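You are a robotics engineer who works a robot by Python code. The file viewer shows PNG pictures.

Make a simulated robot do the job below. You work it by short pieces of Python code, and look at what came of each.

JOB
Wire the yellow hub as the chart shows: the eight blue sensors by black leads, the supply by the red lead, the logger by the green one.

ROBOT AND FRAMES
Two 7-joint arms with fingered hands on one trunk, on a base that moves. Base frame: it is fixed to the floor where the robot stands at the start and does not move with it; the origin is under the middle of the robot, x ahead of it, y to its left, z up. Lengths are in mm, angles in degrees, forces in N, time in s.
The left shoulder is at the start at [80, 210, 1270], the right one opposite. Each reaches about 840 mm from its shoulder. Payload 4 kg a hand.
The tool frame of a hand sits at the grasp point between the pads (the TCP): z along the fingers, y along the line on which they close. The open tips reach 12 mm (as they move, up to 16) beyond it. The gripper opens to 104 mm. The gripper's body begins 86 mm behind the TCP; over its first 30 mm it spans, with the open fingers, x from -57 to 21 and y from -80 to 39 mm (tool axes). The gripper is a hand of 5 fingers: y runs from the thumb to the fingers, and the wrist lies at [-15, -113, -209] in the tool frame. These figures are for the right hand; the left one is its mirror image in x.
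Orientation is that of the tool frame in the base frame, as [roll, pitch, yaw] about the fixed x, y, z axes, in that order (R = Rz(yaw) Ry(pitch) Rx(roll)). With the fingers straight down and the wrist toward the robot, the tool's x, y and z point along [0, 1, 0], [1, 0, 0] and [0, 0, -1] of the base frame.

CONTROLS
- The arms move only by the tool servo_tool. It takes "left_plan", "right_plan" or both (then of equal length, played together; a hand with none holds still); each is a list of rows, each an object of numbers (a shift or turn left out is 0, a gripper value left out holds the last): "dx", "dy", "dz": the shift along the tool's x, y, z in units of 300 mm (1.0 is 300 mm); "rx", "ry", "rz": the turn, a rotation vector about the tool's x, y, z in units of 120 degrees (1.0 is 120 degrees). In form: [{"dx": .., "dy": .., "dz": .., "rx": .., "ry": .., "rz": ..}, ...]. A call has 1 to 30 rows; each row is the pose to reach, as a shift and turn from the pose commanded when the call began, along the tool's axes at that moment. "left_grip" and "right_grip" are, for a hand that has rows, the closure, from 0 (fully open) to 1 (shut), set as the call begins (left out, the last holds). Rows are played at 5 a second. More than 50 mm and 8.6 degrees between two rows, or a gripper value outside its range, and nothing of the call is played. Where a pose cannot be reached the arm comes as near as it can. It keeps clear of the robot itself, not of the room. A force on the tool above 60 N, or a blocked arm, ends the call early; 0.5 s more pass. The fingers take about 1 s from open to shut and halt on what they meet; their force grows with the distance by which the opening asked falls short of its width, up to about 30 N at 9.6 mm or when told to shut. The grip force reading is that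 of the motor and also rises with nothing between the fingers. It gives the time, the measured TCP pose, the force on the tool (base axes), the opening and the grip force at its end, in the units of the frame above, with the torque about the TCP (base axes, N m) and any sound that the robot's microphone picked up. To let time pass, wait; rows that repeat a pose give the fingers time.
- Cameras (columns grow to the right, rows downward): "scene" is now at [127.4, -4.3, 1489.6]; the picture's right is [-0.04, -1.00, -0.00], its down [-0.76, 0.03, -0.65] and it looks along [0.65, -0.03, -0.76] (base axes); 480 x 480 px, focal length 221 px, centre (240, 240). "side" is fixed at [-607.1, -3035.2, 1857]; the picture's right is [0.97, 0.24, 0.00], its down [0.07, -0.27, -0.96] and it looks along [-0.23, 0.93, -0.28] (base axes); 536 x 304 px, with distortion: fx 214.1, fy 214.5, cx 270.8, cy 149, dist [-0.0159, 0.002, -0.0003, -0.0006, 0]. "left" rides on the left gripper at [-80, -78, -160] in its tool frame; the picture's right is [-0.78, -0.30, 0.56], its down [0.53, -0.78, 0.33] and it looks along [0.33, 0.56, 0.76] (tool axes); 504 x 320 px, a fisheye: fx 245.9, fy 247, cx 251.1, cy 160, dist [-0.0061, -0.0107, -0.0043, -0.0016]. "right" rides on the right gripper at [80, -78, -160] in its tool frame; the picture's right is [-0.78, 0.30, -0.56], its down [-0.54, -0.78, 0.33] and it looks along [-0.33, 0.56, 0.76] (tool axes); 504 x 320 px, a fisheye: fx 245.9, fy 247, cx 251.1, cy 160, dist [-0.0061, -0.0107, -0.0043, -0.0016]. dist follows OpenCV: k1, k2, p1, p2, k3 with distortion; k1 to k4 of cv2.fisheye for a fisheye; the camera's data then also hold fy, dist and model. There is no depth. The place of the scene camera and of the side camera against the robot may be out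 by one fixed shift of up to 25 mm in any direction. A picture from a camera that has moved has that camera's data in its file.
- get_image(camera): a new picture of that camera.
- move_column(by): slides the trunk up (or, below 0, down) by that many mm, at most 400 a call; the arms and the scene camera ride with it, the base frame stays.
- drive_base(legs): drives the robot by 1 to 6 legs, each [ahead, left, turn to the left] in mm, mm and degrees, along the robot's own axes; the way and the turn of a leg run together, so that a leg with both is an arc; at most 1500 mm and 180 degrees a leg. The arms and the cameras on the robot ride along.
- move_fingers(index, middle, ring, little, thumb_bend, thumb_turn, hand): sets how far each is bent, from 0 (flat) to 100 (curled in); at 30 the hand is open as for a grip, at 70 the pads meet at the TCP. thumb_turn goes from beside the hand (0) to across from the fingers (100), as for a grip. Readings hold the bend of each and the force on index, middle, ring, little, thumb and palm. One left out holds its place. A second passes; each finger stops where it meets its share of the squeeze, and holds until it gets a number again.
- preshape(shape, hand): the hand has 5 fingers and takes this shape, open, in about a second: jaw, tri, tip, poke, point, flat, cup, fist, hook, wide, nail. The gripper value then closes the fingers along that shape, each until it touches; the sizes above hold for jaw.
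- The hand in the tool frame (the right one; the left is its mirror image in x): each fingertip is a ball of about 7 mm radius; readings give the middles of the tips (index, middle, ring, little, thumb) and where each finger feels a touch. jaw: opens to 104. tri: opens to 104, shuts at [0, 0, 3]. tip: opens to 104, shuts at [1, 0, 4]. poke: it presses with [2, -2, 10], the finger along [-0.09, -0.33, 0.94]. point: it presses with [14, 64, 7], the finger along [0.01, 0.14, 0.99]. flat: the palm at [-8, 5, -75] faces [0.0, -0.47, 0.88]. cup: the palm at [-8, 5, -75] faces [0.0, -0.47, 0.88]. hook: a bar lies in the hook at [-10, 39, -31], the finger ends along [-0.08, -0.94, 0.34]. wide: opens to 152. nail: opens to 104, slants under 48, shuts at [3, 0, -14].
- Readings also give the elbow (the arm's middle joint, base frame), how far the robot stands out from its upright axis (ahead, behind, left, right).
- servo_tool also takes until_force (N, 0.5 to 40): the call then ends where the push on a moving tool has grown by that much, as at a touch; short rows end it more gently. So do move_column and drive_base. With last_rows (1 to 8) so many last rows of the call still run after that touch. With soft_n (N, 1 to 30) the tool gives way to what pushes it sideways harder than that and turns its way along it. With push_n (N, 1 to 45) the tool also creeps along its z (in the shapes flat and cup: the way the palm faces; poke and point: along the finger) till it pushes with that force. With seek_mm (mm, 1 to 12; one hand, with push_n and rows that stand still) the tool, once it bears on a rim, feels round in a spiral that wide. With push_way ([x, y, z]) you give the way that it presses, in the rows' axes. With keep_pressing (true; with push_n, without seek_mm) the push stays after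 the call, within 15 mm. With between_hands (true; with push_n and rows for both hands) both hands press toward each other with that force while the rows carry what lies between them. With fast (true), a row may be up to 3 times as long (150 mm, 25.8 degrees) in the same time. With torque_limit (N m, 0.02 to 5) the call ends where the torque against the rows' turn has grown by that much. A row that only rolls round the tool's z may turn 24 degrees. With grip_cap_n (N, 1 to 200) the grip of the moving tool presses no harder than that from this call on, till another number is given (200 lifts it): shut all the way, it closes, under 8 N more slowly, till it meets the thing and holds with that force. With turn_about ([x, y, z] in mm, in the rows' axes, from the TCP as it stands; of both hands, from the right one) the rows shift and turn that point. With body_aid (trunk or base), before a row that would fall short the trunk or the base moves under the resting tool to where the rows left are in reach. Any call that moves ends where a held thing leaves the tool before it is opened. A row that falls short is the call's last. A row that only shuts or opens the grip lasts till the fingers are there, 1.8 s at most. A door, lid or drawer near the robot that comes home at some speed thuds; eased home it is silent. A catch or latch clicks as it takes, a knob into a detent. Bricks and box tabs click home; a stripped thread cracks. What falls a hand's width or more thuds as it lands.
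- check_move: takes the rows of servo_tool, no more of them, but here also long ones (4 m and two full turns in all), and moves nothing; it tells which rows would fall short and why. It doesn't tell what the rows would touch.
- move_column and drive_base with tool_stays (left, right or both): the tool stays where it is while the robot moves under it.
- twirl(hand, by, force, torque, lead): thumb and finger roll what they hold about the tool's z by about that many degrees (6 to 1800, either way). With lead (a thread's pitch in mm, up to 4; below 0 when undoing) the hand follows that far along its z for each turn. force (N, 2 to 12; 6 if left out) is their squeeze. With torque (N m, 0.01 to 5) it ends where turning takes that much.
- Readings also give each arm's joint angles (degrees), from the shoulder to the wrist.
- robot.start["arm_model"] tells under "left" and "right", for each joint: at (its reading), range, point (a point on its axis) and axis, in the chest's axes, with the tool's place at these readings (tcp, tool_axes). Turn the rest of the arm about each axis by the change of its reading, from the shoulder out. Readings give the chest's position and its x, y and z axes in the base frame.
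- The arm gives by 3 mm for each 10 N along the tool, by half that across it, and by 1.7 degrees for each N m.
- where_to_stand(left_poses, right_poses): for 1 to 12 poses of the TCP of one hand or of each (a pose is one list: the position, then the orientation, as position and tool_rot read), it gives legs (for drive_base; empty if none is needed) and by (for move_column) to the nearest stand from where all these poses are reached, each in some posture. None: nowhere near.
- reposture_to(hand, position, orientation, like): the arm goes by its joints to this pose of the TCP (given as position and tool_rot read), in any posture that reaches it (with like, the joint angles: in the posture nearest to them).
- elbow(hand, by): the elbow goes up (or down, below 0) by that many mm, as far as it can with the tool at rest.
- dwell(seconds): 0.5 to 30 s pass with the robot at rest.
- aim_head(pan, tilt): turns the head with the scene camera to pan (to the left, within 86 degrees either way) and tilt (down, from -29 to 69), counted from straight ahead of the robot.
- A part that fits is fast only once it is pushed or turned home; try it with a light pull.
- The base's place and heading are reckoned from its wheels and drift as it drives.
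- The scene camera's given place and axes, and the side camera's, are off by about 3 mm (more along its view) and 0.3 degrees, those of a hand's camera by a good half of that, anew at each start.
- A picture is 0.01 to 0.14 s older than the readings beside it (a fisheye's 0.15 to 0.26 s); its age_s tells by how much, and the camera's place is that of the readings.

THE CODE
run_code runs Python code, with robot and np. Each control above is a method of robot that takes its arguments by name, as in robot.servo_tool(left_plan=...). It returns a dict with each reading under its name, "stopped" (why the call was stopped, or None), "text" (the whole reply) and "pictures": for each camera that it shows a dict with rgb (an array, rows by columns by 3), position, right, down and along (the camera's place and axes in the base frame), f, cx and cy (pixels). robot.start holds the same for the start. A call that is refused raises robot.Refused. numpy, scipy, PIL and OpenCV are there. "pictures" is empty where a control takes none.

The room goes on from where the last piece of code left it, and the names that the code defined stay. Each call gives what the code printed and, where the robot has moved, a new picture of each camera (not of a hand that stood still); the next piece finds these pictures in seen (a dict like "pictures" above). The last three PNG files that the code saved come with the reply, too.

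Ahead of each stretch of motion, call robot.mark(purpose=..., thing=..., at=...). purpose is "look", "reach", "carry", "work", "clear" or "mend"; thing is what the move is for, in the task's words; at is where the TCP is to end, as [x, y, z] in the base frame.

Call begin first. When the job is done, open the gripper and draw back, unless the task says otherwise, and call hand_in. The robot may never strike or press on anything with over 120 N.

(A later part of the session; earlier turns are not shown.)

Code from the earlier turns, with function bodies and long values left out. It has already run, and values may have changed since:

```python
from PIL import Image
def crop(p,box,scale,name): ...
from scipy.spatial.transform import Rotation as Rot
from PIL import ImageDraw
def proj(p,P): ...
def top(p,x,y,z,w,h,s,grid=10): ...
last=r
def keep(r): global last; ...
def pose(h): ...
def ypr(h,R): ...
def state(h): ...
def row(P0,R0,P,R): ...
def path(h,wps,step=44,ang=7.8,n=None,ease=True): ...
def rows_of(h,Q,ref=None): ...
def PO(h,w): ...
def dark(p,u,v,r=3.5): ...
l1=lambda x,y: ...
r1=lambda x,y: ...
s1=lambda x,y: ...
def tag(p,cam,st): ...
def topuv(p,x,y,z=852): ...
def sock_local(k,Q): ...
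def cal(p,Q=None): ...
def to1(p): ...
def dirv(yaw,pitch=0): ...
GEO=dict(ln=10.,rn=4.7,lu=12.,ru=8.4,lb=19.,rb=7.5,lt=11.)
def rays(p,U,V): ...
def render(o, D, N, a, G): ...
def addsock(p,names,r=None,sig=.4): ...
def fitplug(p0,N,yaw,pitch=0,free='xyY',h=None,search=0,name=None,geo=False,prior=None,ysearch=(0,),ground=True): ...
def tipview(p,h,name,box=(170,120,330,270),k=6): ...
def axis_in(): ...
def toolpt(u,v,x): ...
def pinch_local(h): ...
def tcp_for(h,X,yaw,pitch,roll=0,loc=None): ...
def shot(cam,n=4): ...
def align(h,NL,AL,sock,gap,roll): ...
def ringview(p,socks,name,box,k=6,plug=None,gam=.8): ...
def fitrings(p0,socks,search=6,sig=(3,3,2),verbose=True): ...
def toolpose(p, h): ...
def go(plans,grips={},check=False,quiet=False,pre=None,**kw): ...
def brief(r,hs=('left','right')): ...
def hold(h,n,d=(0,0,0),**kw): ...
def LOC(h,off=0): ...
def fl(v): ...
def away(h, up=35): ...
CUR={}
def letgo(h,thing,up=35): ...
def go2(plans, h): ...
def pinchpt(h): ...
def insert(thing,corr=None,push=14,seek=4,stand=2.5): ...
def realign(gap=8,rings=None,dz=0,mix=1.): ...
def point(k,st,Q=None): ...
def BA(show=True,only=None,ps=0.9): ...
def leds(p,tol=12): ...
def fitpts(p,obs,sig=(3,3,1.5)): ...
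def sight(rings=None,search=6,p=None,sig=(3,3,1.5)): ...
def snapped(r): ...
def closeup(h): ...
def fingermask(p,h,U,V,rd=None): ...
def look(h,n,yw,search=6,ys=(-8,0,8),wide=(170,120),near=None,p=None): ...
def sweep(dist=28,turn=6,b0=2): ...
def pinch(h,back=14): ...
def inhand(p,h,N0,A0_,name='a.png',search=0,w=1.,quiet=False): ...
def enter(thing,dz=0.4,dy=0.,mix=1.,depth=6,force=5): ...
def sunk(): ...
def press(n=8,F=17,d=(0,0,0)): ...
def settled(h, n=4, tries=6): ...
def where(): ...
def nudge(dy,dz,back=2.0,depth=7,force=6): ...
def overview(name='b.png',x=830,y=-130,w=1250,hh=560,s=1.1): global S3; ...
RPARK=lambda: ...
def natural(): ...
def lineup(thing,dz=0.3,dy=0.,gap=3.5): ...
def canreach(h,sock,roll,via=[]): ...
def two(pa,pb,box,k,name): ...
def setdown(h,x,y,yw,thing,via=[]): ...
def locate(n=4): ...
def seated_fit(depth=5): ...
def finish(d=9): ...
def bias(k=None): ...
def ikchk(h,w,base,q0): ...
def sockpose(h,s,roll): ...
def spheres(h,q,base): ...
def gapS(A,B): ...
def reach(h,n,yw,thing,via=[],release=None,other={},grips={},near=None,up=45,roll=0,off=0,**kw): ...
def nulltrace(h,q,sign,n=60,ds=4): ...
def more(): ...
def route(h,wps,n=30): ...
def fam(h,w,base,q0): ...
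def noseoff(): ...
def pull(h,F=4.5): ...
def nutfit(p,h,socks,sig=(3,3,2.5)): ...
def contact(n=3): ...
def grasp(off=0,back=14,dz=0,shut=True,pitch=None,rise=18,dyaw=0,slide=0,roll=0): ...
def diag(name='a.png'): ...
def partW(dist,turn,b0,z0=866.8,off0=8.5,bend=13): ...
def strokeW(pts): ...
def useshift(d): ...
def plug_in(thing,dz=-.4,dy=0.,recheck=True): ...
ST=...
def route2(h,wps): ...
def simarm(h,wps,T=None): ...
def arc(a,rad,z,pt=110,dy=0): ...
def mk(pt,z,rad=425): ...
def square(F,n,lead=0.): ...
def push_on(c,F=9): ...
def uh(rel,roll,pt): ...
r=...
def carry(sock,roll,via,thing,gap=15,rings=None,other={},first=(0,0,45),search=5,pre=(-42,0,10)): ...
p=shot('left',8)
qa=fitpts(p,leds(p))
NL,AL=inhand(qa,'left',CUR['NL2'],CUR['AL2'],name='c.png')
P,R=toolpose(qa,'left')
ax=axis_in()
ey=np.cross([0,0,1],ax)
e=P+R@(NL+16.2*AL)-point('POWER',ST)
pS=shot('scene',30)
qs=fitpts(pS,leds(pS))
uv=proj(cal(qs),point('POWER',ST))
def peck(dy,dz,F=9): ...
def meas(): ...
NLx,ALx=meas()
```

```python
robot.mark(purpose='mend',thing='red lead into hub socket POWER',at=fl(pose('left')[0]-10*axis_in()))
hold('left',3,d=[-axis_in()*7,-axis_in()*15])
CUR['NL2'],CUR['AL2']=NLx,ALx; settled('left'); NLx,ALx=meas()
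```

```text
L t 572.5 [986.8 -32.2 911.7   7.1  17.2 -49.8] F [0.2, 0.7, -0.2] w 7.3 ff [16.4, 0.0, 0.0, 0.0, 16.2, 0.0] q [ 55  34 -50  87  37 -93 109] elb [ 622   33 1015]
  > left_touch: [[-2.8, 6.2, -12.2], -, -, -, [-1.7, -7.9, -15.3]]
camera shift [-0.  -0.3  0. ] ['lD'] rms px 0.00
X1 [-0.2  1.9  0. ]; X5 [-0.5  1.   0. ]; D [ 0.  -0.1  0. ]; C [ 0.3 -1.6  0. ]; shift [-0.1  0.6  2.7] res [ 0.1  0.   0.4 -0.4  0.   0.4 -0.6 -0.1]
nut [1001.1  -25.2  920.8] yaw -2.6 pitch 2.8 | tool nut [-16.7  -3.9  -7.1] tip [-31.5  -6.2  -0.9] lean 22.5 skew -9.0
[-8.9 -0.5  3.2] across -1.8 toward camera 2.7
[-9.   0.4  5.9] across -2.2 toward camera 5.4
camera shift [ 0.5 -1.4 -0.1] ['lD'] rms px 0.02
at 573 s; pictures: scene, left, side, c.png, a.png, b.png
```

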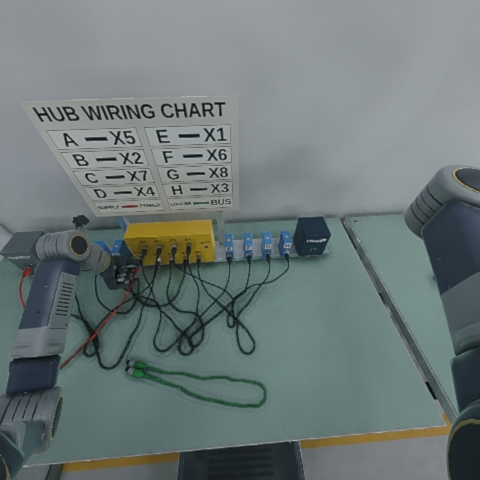

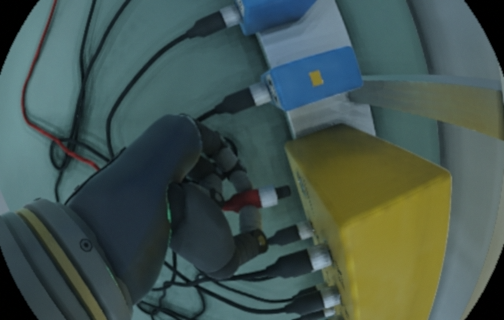

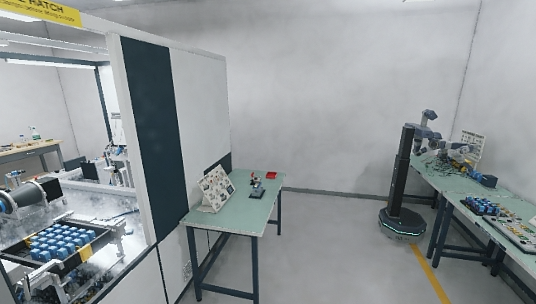

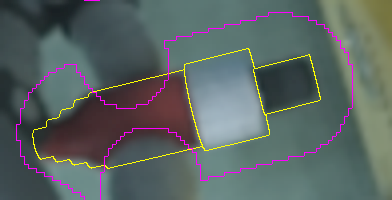

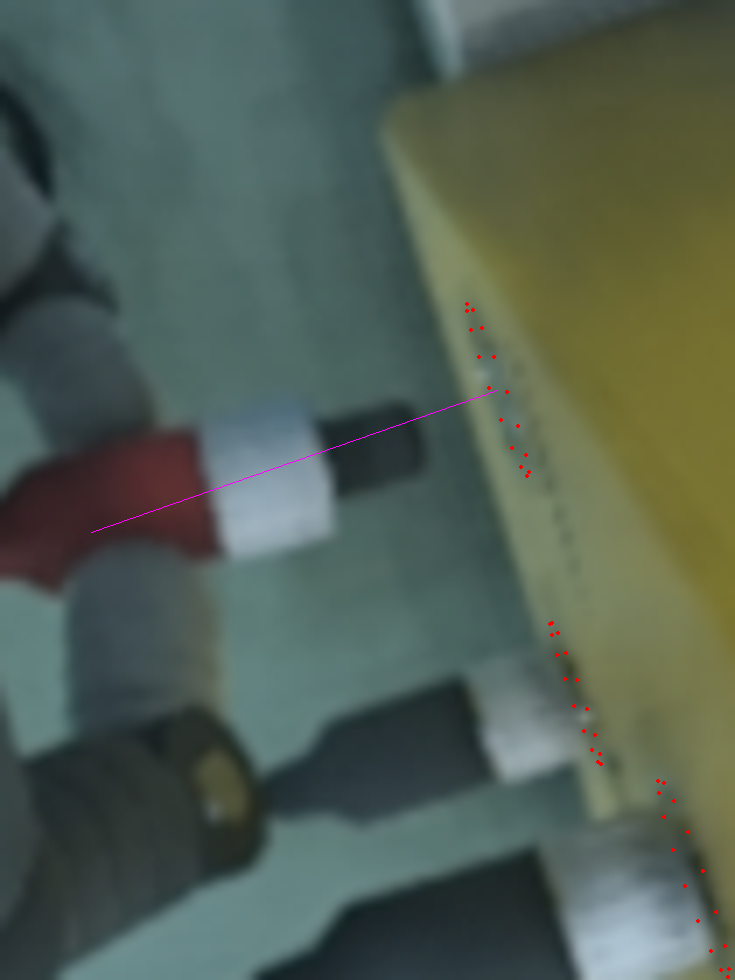

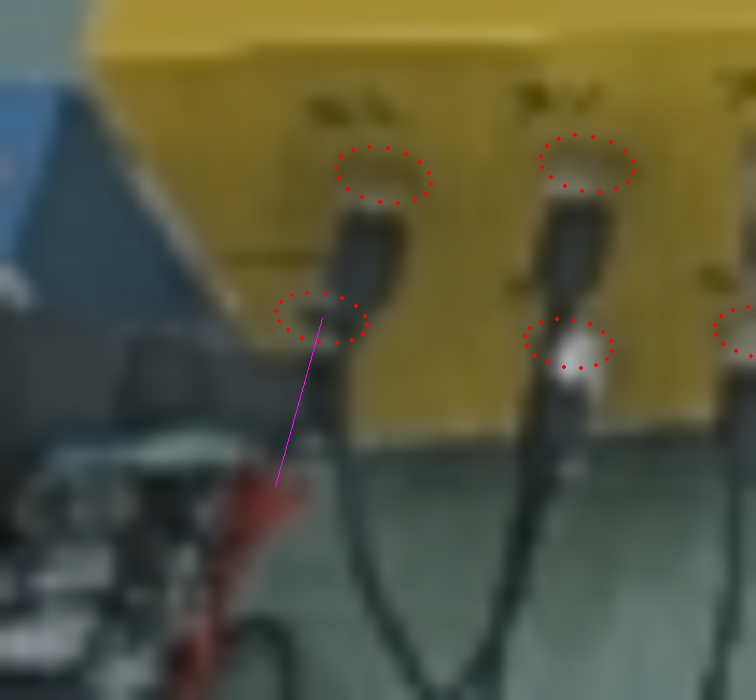

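```python
import inspect, time
NLx,ALx=meas(); print(NLx,ALx)
```

```text
camera shift [-0.  -0.3  0. ] ['lD'] rms px 0.00
X1 [-0.2  2.   0. ]; X5 [-0.5  1.   0. ]; D [ 0.  -0.1  0. ]; C [ 0.4 -1.6  0. ]; shift [-0.1  0.6  2.7] res [ 0.   0.1  0.4 -0.5  0.1  0.4 -0.6 -0.1]
nut [1001.1  -25.2  920.9] yaw -2.7 pitch 3.2 | tool nut [-16.7  -3.9  -7.2] tip [-31.5  -6.3  -1. ] lean 22.3 skew -9.3
[-8.9 -0.5  3.3] across -1.9 toward camera 2.8
[-9.   0.4  6. ] across -2.2 toward camera 5.6
camera shift [ 0.5 -1.4 -0.1] ['lD'] rms px 0.02
[-16.7  -3.9  -7.2] [-0.9 -0.1  0.4]
at 573 s; pictures: c.png, a.png, b.png
```

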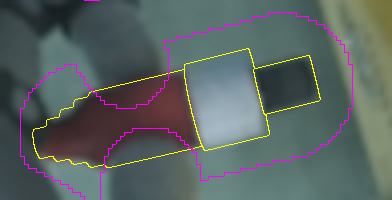

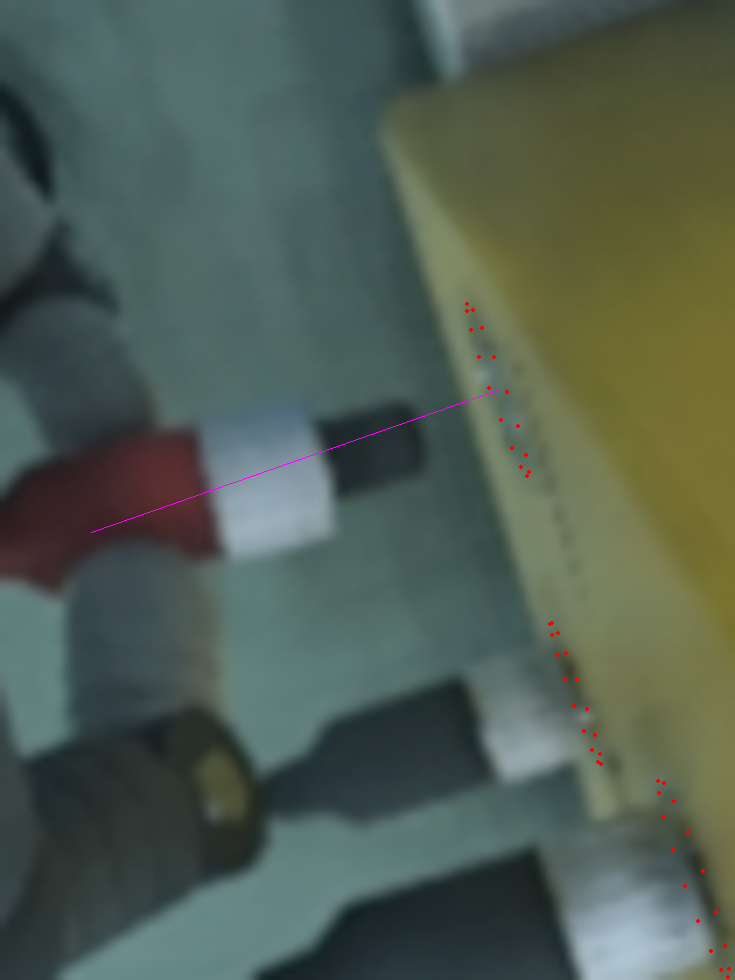

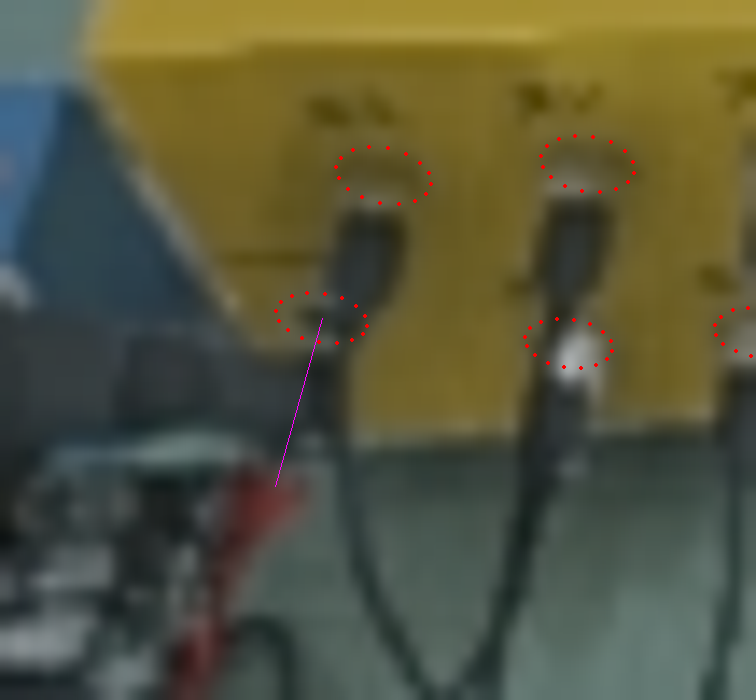

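```python
print(axis_in())
CUR['NL2'],CUR['AL2']=NLx,ALx
useshift((0,0.0,1.2))
b=bias(2.4); print(b)
lineup('red lead plug into POWER',gap=5,**b)
print('by the arm',noseoff())
NLx,ALx=meas()
```

```text
[1. 0. 0.]
[-8.9 -0.2  4.5]
{'dy': 1.027503623252875, 'dz': 2.158818271044229}
L t 573.4 [990.2 -32.9 910.4  15.1  12.6 -49. ] F [0.4, 0.1, -0.6] w 7.3 ff [16.2, 0.1, 0.0, 0.1, 16.2, 0.1] q [ 52  36 -49  85  36 -95 115] elb [ 629   36 1020]
  > left_touch: [[-3.2, 6.1, -13.1], -, -, -, [-1.9, -7.5, -14.8]]
by the arm [-5.5  0.2 -0.5]
camera shift [ 1.  -0.   0.1] ['lD'] rms px 0.00
X1 [-1.2  0.8  0. ]; X5 [-1.9 -0.1  0. ]; D [-1.5 -0.4  0. ]; C [-1.4 -1.4  0. ]; shift [1.4 0.8 1.6] res [-0.4  0.1  0.5 -0.5  0.2  0.3 -0.1 -0.3]
nut [1004.4  -25.1  920.4] yaw 2.2 pitch -0.6 | tool nut [-16.5  -3.5  -6.7] tip [-31.3  -5.7  -0.5] lean 22.4 skew -8.6
[-5.5  0.8  1.8] across -0.0 toward camera 1.9
[-5.1  1.6  3.3] across 0.0 toward camera 3.6
camera shift [ 0.7 -1.2 -0. ] ['lD'] rms px 0.02
at 573 s; pictures: scene, left, side, c.png, a.png, b.png
```

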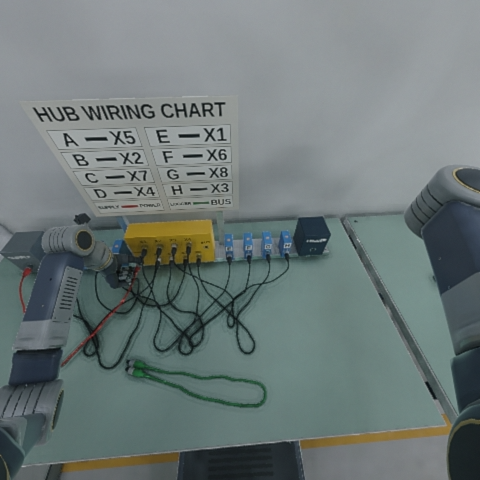

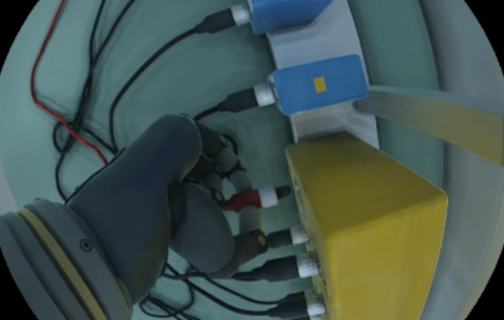

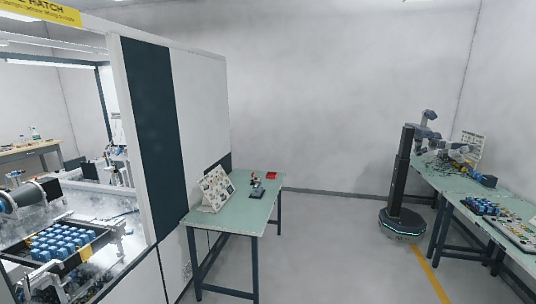

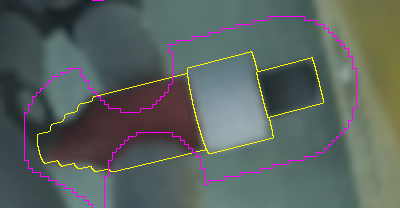

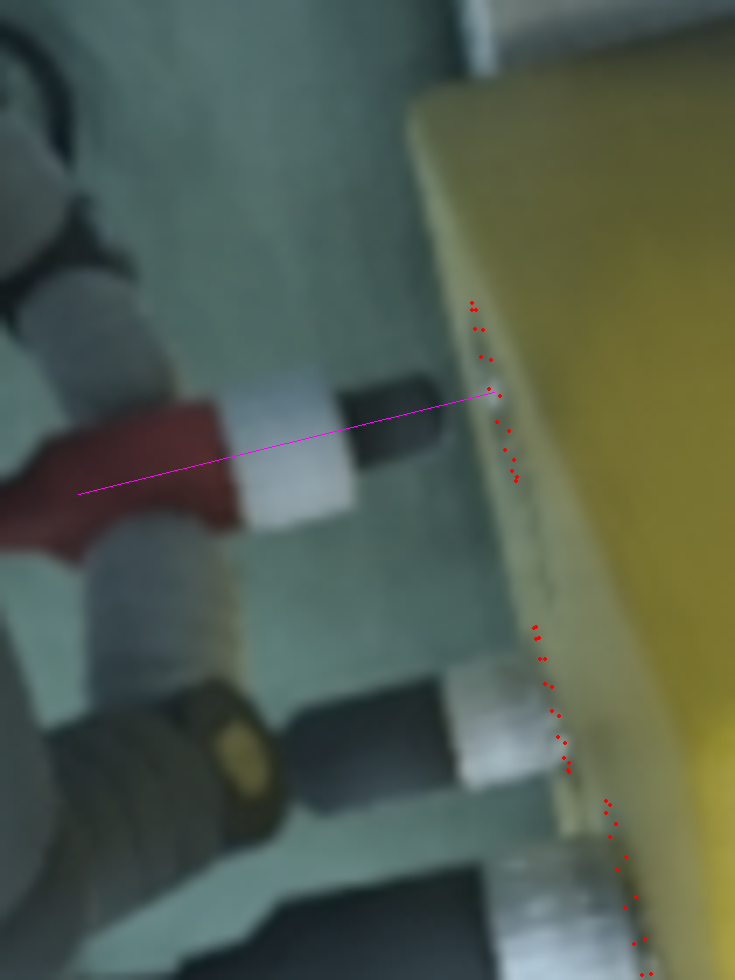

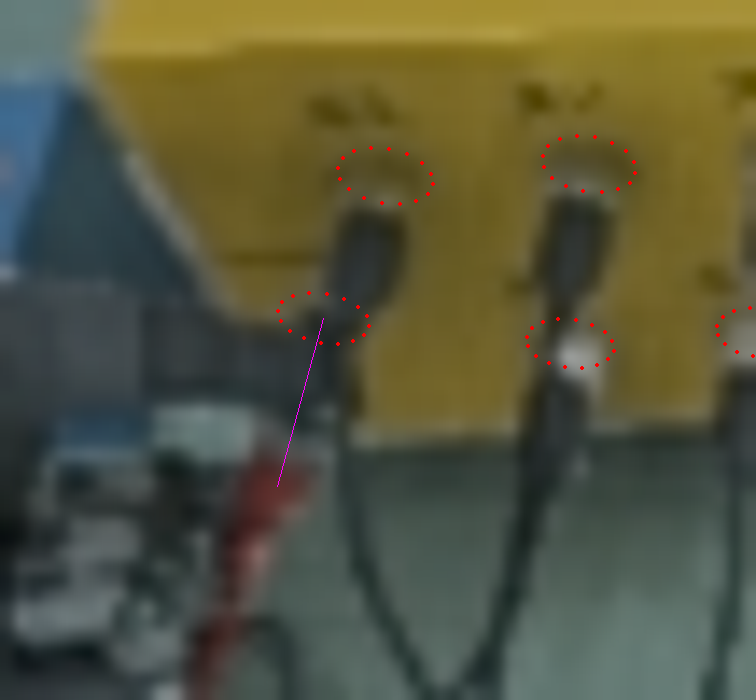

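```python
CUR['NL2'],CUR['AL2']=NLx,ALx
e=noseoff(); CUR['home']=CUR['home']+np.array([0,e[1],e[2]])
ok=push_on(np.array([0.8,0,0.]))
print(ok)
```

```text
L t 573.7 [991.6 -34.1 910.5  15.1  12.6 -49. ] F [-0.5, -1.2, -0.6] w 7.3 ff [16.3, 0.0, 0.0, 0.0, 16.2, 0.0] q [ 52  36 -49  85  36 -95 115] elb [ 632   34 1023]
  > left_touch: [[-3.0, 6.2, -12.9], -, -, -, [-2.8, -8.1, -14.8]]
L t 575.8 [997.7 -33.6 909.5  15.2  12.3 -49. ] F [-9.3, 0.1, 0.5] w 6.7 ff [29.1, 0.0, 0.0, 0.1, 29.0, 0.0] q [ 50  37 -48  83  36 -95 115] elb [ 638   33 1020]
  > left_mean force: [-5.88, 0.29, 0.14]
  > left_touch: [[-3.0, 7.0, -14.6], -, -, -, [-1.9, -8.4, -13.7]]
nose at (depth,left,up) [ 2. -1. -1.]
False
at 576 s; pictures: scene, left, side, a.png
```

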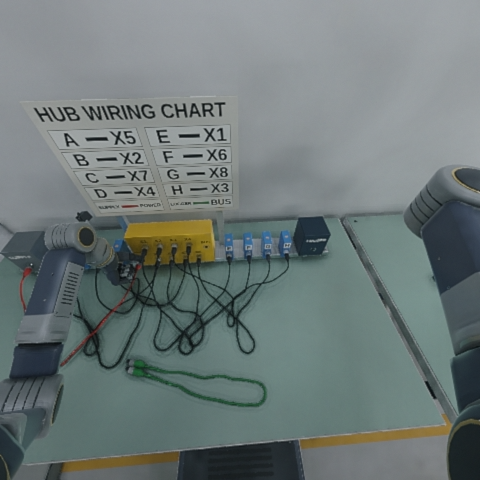

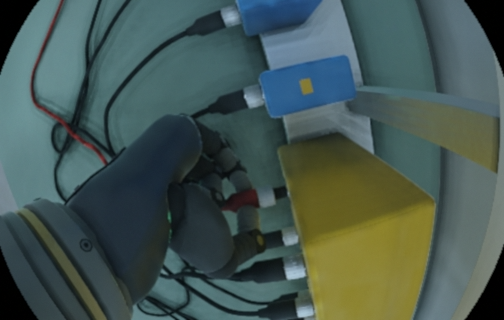

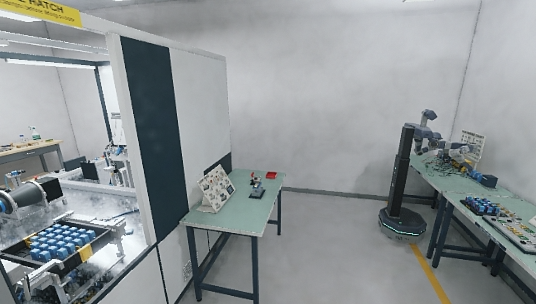

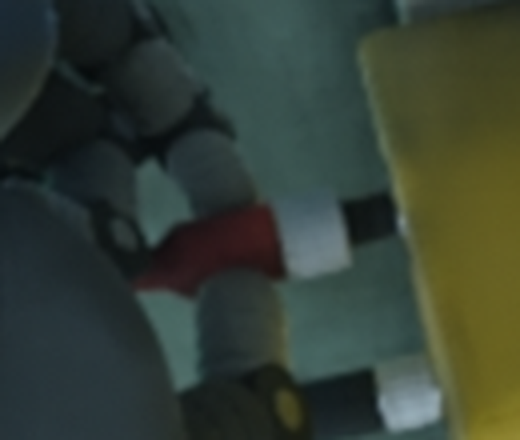

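```python
NLy,ALy=meas(); print(noseoff()); print(last['text'])
```

```text
camera shift [ 1.  -2.   0.1] ['lD'] rms px 0.01
X1 [-1.3  3.9  0. ]; X5 [-1.7  2.2  0. ]; D [-1.1  1.1  0. ]; C [-0.9  0.3  0. ]; shift [ 1.2 -1.   2.8] res [ 0.1  0.3  0.4 -0.9 -0.1 -0.1 -0.3  0.2]
nut [1010.2  -26.1  918.3] yaw 0.2 pitch -2.9 | tool nut [-14.4  -2.4  -6.1] tip [-28.9  -4.6   0.8] lean 25.3 skew -8.5
[ 0.2 -0.9 -1. ] across -0.4 toward camera -1.3
[0.4 0.  1.8] across -0.7 toward camera 1.6
camera shift [ 1.2 -2.2 -0.1] ['lD'] rms px 0.03
[ 2. -1. -1.]
time_s: 575.8
left_position: [997.7, -33.6, 909.5]
left_tool_rot: [-130.3, 8.0, -155.5]
left_ft_force: [-9.3, 0.1, 0.5]
left_mean force: [-5.88, 0.29, 0.14]
left_wrist_torque: [-0.01, -0.06, 0.13]
left_width: 6.7
left_grasp_force: 29.6
left_shape: nail
left_bend: [75.0, 100.0, 100.0, 100.0, 50.0, 100.0]
left_finger forces: [29.1, 0.0, 0.0, 0.1, 29.0, 0.0]
left_fingertips: [[-2.9, 9.8, -13.7], [7.9, -2.3, -58.7], [24.7, -3.7, -64.2], [36.8, -5.1, -69.0], [-0.6, -13.5, -15.6]]
left_touch: [[-3.0, 7.0, -14.6], -, -, -, [-1.9, -8.4, -13.7]]
left_joint angles: [50.3, 37.0, -48.2, 82.8, 36.3, -94.7, 115.3]
left_elbow: [638.4, 33.4, 1020.3]
right_position: [723.2, -802.0, 1060.4]
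right_tool_rot: [180.0, -10.2, 79.8]
right_ft_force: [0.8, -0.1, -0.2]
right_mean force: [-0.15, -0.01, -0.05]
right_wrist_torque: [0.01, 0.0, 0.02]
right_width: 22.4
right_grasp_force: 0.1
right_shape: nail
right_bend: [71.0, 93.0, 95.0, 96.0, 50.0, 100.0]
right_finger forces: [0.0, 0.1, 0.0, 0.0, 0.0, 0.0]
right_fingertips: [[1.9, 19.6, -12.7], [-8.7, -4.4, -47.9], [-25.3, -6.8, -54.6], [-36.5, -8.5, -61.8], [2.6, -20.0, -14.9]]
right_joint angles: [25.1, 90.4, 91.9, 109.7, -62.1, -115.3, -115.0]
right_elbow: [825.1, -633.9, 1271.6]
left joints allow a turn about the tool's z of: [240.0, -90.0]
trunk travel left (down, up): [-645.0, 195.0]
robot x, y, heading: [466.8, -315.3, 0.3]
stands out: [544.0, 270.0, 409.0, 569.0]
chest position: [465.1, -315.0, 1270.6]
chest axes: [[1.0, 0.0065, -0.0008], [-0.0065, 1.0, 0.0004], [0.0008, -0.0004, 1.0]]
head pan, tilt: [-2.4, 49.1]
at 576 s; pictures: c.png, a.png, b.png
```

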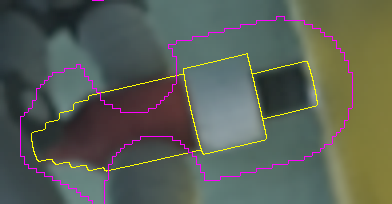

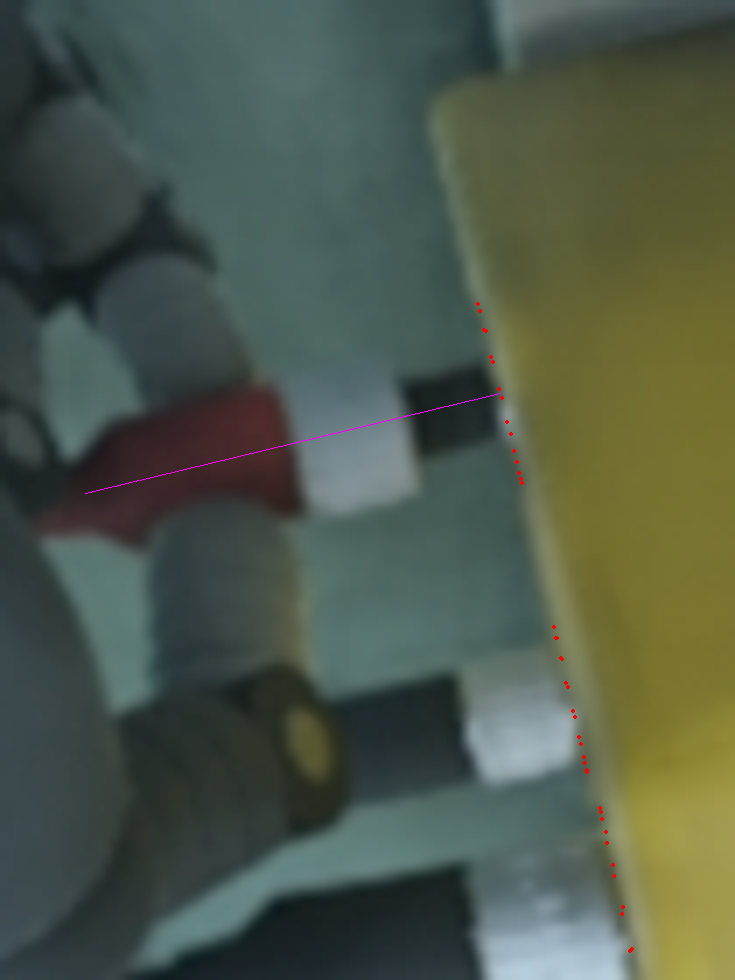

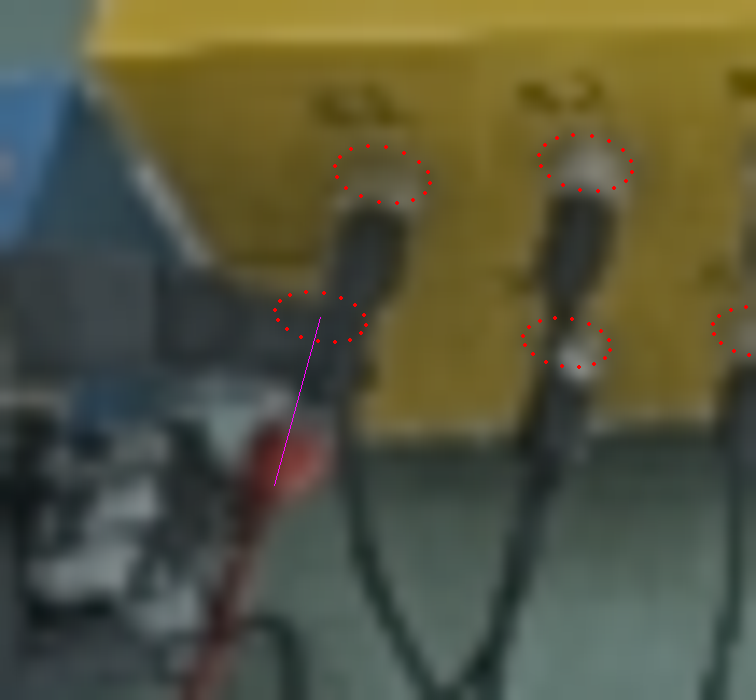

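```python
r=robot.get_image('left'); print([k for k in r.keys()])
Fs=[];Ts=[]
for i in range(40):
    r=robot.get_image('left')
    if 'left_ft_force' in r: Fs.append(r['left_ft_force']); Ts.append(r['left_wrist_torque'])
Fs=np.array(Fs);Ts=np.array(Ts); print(Fs.mean(0),Fs.std(0)); np.set_printoptions(precision=4); print(Ts.mean(0),Ts.std(0)); np.set_printoptions(precision=1)
pS=shot('scene',40); qs=fitpts(pS,leds(pS)); uv=proj(cal(qs),point('POWER',ST))
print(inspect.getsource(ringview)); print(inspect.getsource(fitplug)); print(GEO)
crop(pS,(int(uv[0]-22),int(uv[1]-22),int(uv[0]+32),int(uv[1]+38)),14,'a.png')
```

```text
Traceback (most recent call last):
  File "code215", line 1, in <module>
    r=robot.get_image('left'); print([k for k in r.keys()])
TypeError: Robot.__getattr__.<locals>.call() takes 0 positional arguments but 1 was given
at 576 s; pictures: none, as the robot has not moved
```

```python
r=robot.get_image(camera='left'); print([k for k in r.keys()])
Fs=[];Ts=[]
for i in range(40):
    r=robot.get_image(camera='left')
    if 'left_ft_force' in r: Fs.append(r['left_ft_force']); Ts.append(r['left_wrist_torque'])
Fs=np.array(Fs);Ts=np.array(Ts); print(Fs.mean(0),Fs.std(0)); print(Ts.mean(0)*1000,Ts.std(0)*1000)
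pS=shot('scene',40); qs=fitpts(pS,leds(pS)); uv=proj(cal(qs),point('POWER',ST))
print(GEO)
crop(pS,(int(uv[0]-22),int(uv[1]-22),int(uv[0]+32),int(uv[1]+38)),14,'a.png')
```

```text
['stopped', 'text', 'taken', 'pictures']
code216:6: RuntimeWarning: Mean of empty slice.
  Fs=np.array(Fs);Ts=np.array(Ts); print(Fs.mean(0),Fs.std(0)); print(Ts.mean(0)*1000,Ts.std(0)*1000)
numpy/_core/_methods.py:144: RuntimeWarning: invalid value encountered in scalar divide
  ret = ret.dtype.type(ret / rcount)
numpy/_core/_methods.py:222: RuntimeWarning: Degrees of freedom <= 0 for slice
  ret = _var(a, axis=axis, dtype=dtype, out=out, ddof=ddof,
numpy/_core/_methods.py:180: RuntimeWarning: invalid value encountered in divide
  arrmean = um.true_divide(arrmean, div, out=arrmean,
numpy/_core/_methods.py:214: RuntimeWarning: invalid value encountered in scalar divide
  ret = ret.dtype.type(ret / rcount)
nan nan
nan nan
camera shift [ 1.2 -2.2 -0.1] ['lD'] rms px 0.03
{'ln': 10.3, 'rn': 4.2, 'lu': 11.8, 'ru': 8.0, 'lb': 18.0, 'rb': 7.1, 'lt': 12.0}
at 576 s; pictures: a.png
```

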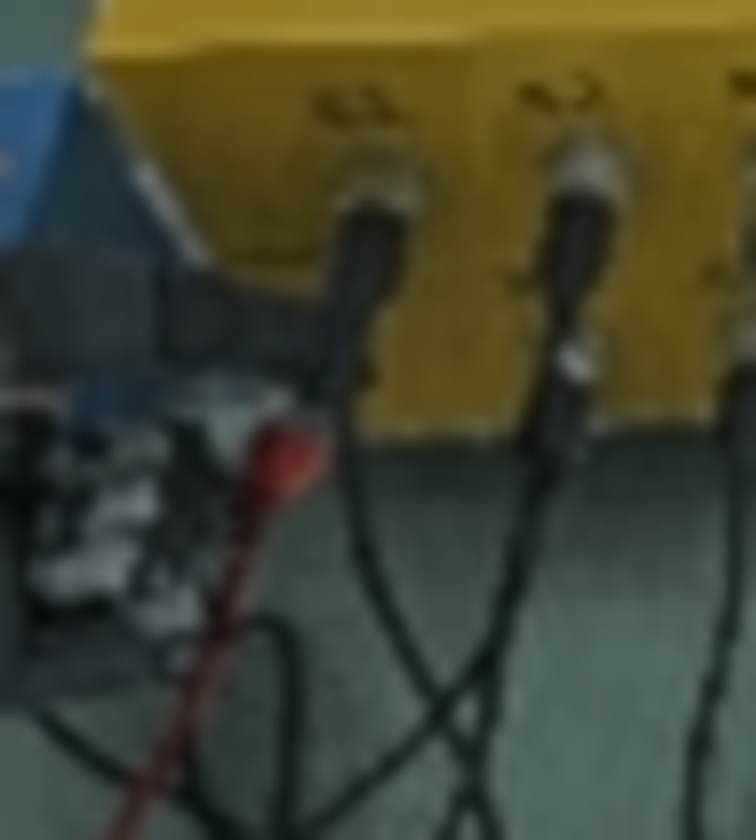

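```python
def overlay(p,items,box,k=14,name='a.png',gam=.7,pts=[]):
    q=cal(p); u0,v0,u1,v1=box
    im=np.array(Image.fromarray(np.clip(255*(p['rgb']/255.)**gam,0,255).astype(np.uint8)).crop(box).resize(((u1-u0)*k,(v1-v0)*k),Image.BICUBIC))
    U2,V2=np.meshgrid((np.arange((u1-u0)*k)+.5)/k-.5+u0,(np.arange((v1-v0)*k)+.5)/k-.5+v0); D=rays(q,U2,V2)
    for n,a,col in items:
        lab=render(q['position'],D,n,a,GEO); ed=(lab!=np.roll(lab,1,0))|(lab!=np.roll(lab,1,1)); im[ed]=col
    I=Image.fromarray(im); d=ImageDraw.Draw(I)
    for X,rad in pts:
        u,v=(proj(q,X)+.5-box[:2])*k; rr=rad*q['f']/((X-q['position'])@q['along'])*k; d.ellipse([u-rr,v-rr,u+rr,v+rr],outline=(0,255,255))
    I.save(name)
P,R=pose('left'); ax=axis_in()
qs2=nutfit(pS,None,['X1','X2','X3','X4','C','D'] ) if False else qs
items=[(P+R@NLy,R@ALy,(255,255,0))]+[(point(s,ST)-6.3*ax,ax,(0,255,0)) for s in['X1','X2','X5']]
tips=[(P+R@np.array(last['left_fingertips'][i]),7) for i in(0,4)]
box=(int(uv[0]-14),int(uv[1]-16),int(uv[0]+26),int(uv[1]+26))
overlay(qs2,items,box,k=20,pts=tips)
crop(pS,box,20,'b.png')
```

```text
at 576 s; pictures: a.png, b.png
```

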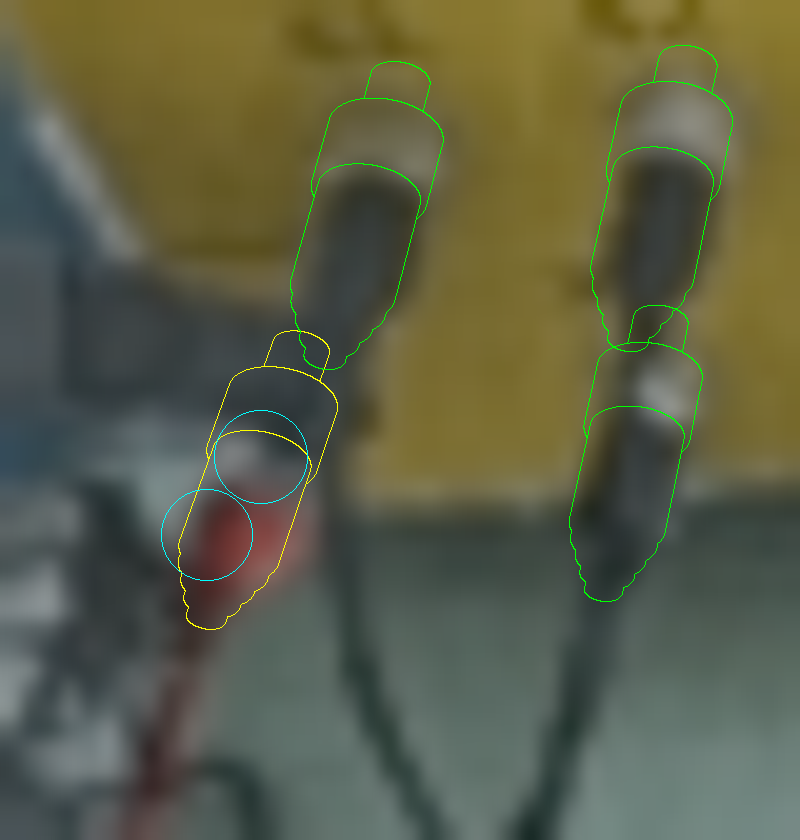

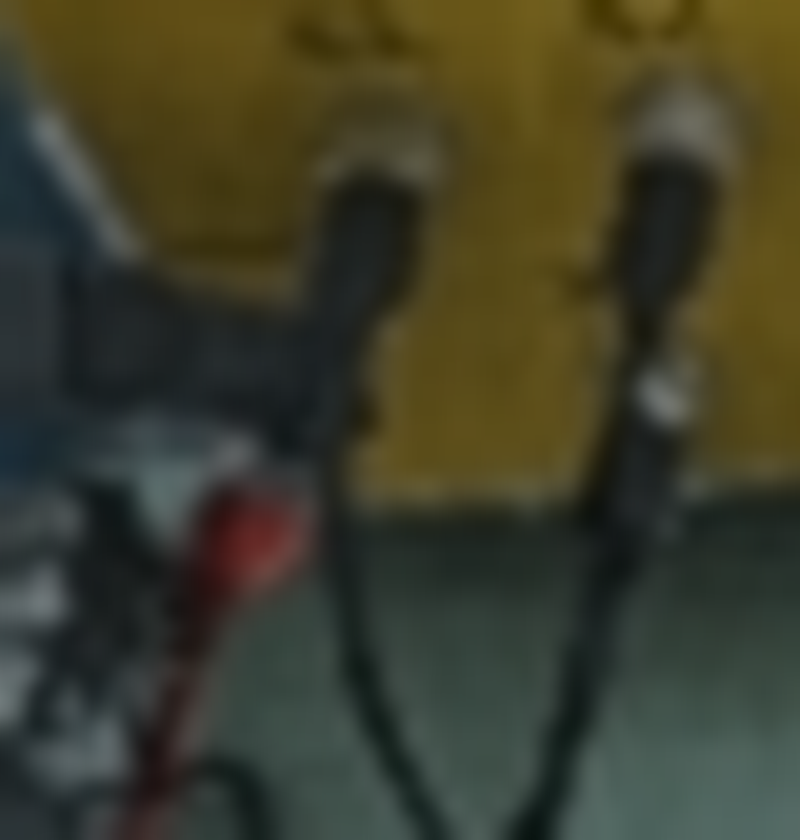

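```python
from scipy.ndimage import map_coordinates, gaussian_filter1d
pL=shot('left',30); qa=fitpts(pL,leds(pL)); q=cal(qa)
def strip(q,N,a,k=10,A=(-32,20),S=(-11,11)):
    v=N-q['position']; v/=np.linalg.norm(v); lat=np.cross(v,a); lat/=np.linalg.norm(lat); al=np.cross(lat,v); al*=np.sign(al@a)
    aa=np.arange(A[0],A[1],1/k); ss=np.arange(S[0],S[1],1/k); X=N+aa[None,:,None]*al+ss[:,None,None]*lat
    uv=proj(q,X.reshape(-1,3)).reshape(len(ss),len(aa),2)
    im=np.stack([map_coordinates(q['rgb'][...,c].astype(float),[uv[...,1],uv[...,0]],order=3) for c in range(3)],-1)
    return im,aa,ss,np.degrees(np.arcsin(a@v))
def arcs(im,aa,ss,a0,sgn,r,smax):
    L=im[...,1]; g=np.gradient(gaussian_filter1d(L,3,axis=1),axis=1)*sgn; m=np.abs(aa-a0)<3.5; out=[]
    for i in range(0,len(ss),3):
        if abs(ss[i])<smax:
            gg=np.maximum(g[i,m],0)**3; out.append((ss[i],(gg*aa[m]).sum()/gg.sum()))
    o=np.array(out); X=np.c_[np.ones(len(o)),o[:,0],np.sqrt(r*r-o[:,0]**2)]; c=np.linalg.lstsq(X,o[:,1],rcond=None)[0]
    return c,np.std(o[:,1]-X@c)
P,R=toolpose(qa,'left'); ims=[]
for nm,N,a in [('red',P+R@NLy,R@ALy),('X5',point('X5',ST)-6.3*ax,ax),('X1',point('X1',ST)-6.3*ax,ax),('D',point('D',ST)-6.3*ax,ax)]:
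    im,aa,ss,ang=strip(q,N,a,k=14); ims.append(im)
    c,sd=arcs(im,aa,ss,-5.9,1,7.3,6); print(nm,'model view angle %.1f'%ang,'rear edge: a0 %.2f tilt %.1f view angle %.1f sd %.2f'%(c[0],np.degrees(c[1]),np.degrees(np.arcsin(np.clip(c[2],-1,1))),sd))
    if nm=='red':
        c,sd=arcs(im,aa,ss,5.9,-1,8,6.8); print('   front edge: a0 %.2f tilt %.1f view angle %.1f sd %.2f'%(c[0],np.degrees(c[1]),np.degrees(np.arcsin(np.clip(c[2],-1,1))),sd))
Image.fromarray(np.clip(255*(np.clip(np.vstack(ims),0,255)/200.)**.7,0,255).astype(np.uint8)).save('a.png')
```

```text
camera shift [ 1.  -2.   0.1] ['lD'] rms px 0.01
red model view angle -1.3 rear edge: a0 -6.73 tilt 0.5 view angle 5.4 sd 0.07
   front edge: a0 5.12 tilt -0.4 view angle 5.6 sd 0.11
X5 model view angle -1.3 rear edge: a0 -5.96 tilt -1.7 view angle -8.9 sd 0.16
X1 model view angle -1.8 rear edge: a0 -6.15 tilt -0.5 view angle -3.1 sd 0.11
D model view angle -1.6 rear edge: a0 -4.93 tilt 1.7 view angle -15.1 sd 0.18
at 576 s; pictures: a.png
```

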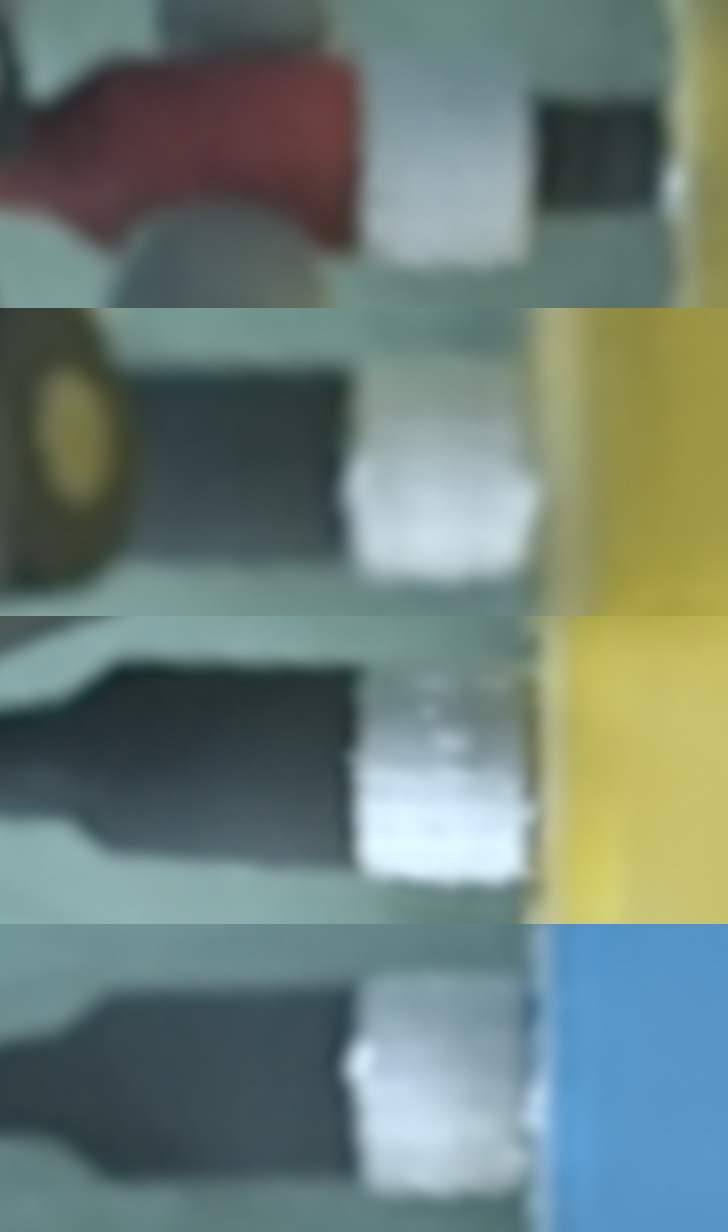

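```python
def tilted(NL,AL,deg,h='left'):
    m=np.array([-80 if h=='left' else 80,-78,-160.]); v=NL-m; v/=np.linalg.norm(v); u=v-(v@AL)*AL; u/=np.linalg.norm(u)
    return AL*np.cos(np.radians(deg))+u*np.sin(np.radians(deg))
def viewtilt(p,h,NL,AL):
    P,R=toolpose(p,h); q=cal(p); im,aa,ss,ang=strip(q,P+R@NL,R@AL,k=14)
    c1,_=arcs(im,aa,ss,-5.9,1,7.3,6); c2,_=arcs(im,aa,ss,5.9,-1,8,6.8)
    t1=np.degrees(np.arcsin(np.clip(c1[2],-1,1)))-(ang-1.9); t2=np.degrees(np.arcsin(np.clip(c2[2],-1,1)))-(ang+1.9)
    print('extra tilt away from camera: rear %.1f front %.1f'%(t1,t2)); return (t1+t2)/2
NLf=np.array([-16.0,-3.2,-6.6]); ALf=tilted(NLf,(ALx+ALy)/np.linalg.norm(ALx+ALy),7); print(ALf*100,np.degrees(np.arcsin(ALf[2])))
P0,R0=pose('left'); v=R0@ALf; c=np.cross(v,ax); rv=c/np.linalg.norm(c)*np.arcsin(np.linalg.norm(c)); print('turn',np.degrees(rv))
tip=NLf+16.2*ALf; nose=P0+R0@tip
Pq,Rq=toolpose(qa,'left'); e=Pq+Rq@tip-point('POWER',ST); print('nose now (LED frame)',e,'across %.1f toward %.1f'%(e[1]*.9-e[2]*.43,e[1]*.43+e[2]*.9))
# target: across 0, toward the camera -0.7 in the LED frame (between the LED and the nut fits, with the tilt counted)
tgt=np.array([0,.43,.9])*(-.3); sh=tgt-np.r_[0,e[1:]]; print('shift',sh)
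rows=[]
for b,f in [(4.5,0),(8,.3),(9.5,.7),(10,1),(10,1)]:
    Rn=Rot.from_rotvec(rv*f).as_matrix()@R0; rows.append(row(P0,R0,nose-ax*b+sh*f-Rn@tip,Rn))
print(robot.check_move(left_plan=rows)['text'])
```

```text
[-85.8  -8.5  50.6] 30.388304111463018
turn [ 0.3 -8.   3.9]
nose now (LED frame) [ 1.4 -1.  -1.3] across -0.3 toward -1.6
shift [-0.   0.9  1.1]
every row is in reach
left fingertips at the last pose, as now bent (base frame): [[987.0, -18.0, 909.0], [955.0, -3.0, 941.0], [938.0, -8.0, 942.0], [925.0, -11.0, 942.0], [986.0, -33.0, 927.0]]
at 576 s; pictures: scene, side
```

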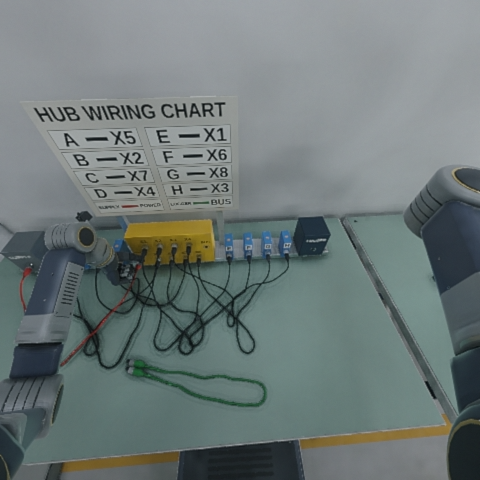

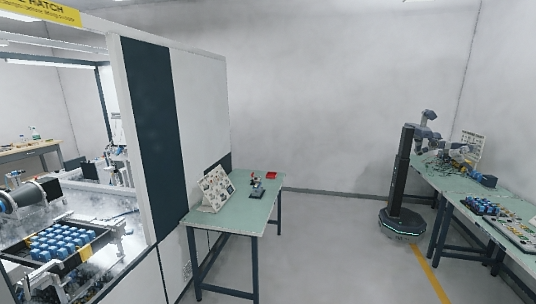

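```python
tgt=np.array([0,.43,.9])*1.2+np.array([0,.9,-.43])*.2; sh=tgt-np.r_[0,e[1:]]; print(sh)
rows=[]
for b,f in [(4.5,0),(8,.3),(9.5,.7),(10,1)]:
    Rn=Rot.from_rotvec(rv*f).as_matrix()@R0; rows.append(row(P0,R0,nose-ax*b+sh*f-Rn@tip,Rn))
robot.mark(purpose='mend',thing='red lead plug into POWER',at=fl(P0-ax*5))
r=keep(robot.servo_tool(left_plan=rows)); brief(r,['left']); print(r['left_wrist_torque'])
CUR['NL2'],CUR['AL2']=NLf,ALf; CUR['tipL']=tip; CUR['home']=nose-e[0]*ax+sh
print(noseoff())
NLx,ALx=meas()
pL=shot('left',24); qa=fitpts(pL,leds(pL)); t=viewtilt(qa,'left',NLx,ALx)
pS=shot('scene',30); qs=fitpts(pS,leds(pS)); P,R=pose('left')
items=[(P+R@NLx,R@tilted(NLx,ALx,t),(255,255,0))]+[(point(s,ST)-6.3*ax,ax,(0,255,0)) for s in['X1','X2','X5']]
overlay(qs,items,box,k=20,name='b.png')
```

```text
[0.  1.7 2.3]
L t 576.9 [992.2 -33.7 908.6  10.   24.6 -50.7] F [-0.5, 0.2, -0.2] w 6.0 ff [15.1, 0.0, 0.0, 0.1, 14.9, 0.0] q [ 56  28 -49  91  30 -88 115] elb [600  12 998]
  > left_touch: [[-3.2, 6.6, -12.9], -, -, -, [-1.2, -8.7, -14.2]]
[0.0, -0.01, 0.01]
[-6.   0.5  0.7]
camera shift [ 3.  -1.   0.2] ['lD'] rms px 0.01
X1 [-2.8  1.8  0. ]; X5 [-1.   0.5  0. ]; D [-2.8 -0.2  0. ]; C [-3.4 -1.6  0. ]; shift [2.2 0.6 2.5] res [-0.3  0.2 -2.  -0.2  0.3  0.3  1.  -0.5]
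nut [1005.5  -26.4  920.5] yaw 3.9 pitch 1.9 | tool nut [-15.7  -3.4  -6.7] tip [-29.9  -4.9   0.9] lean 28.0 skew -6.1
[-4.5 -0.   2.6] across -1.1 toward camera 2.3
[-5.2  1.6  4.9] across -0.7 toward camera 5.1
camera shift [ 0.9 -1.2  0.1] ['lD', 'lF'] rms px 0.10
camera shift [ 3.  -1.   0.2] ['lD'] rms px 0.01
extra tilt away from camera: rear 1.1 front 10.6
camera shift [ 0.9 -1.1  0.1] ['lD', 'lF'] rms px 0.09
at 577 s; pictures: scene, left, side, c.png, a.png, b.png
```

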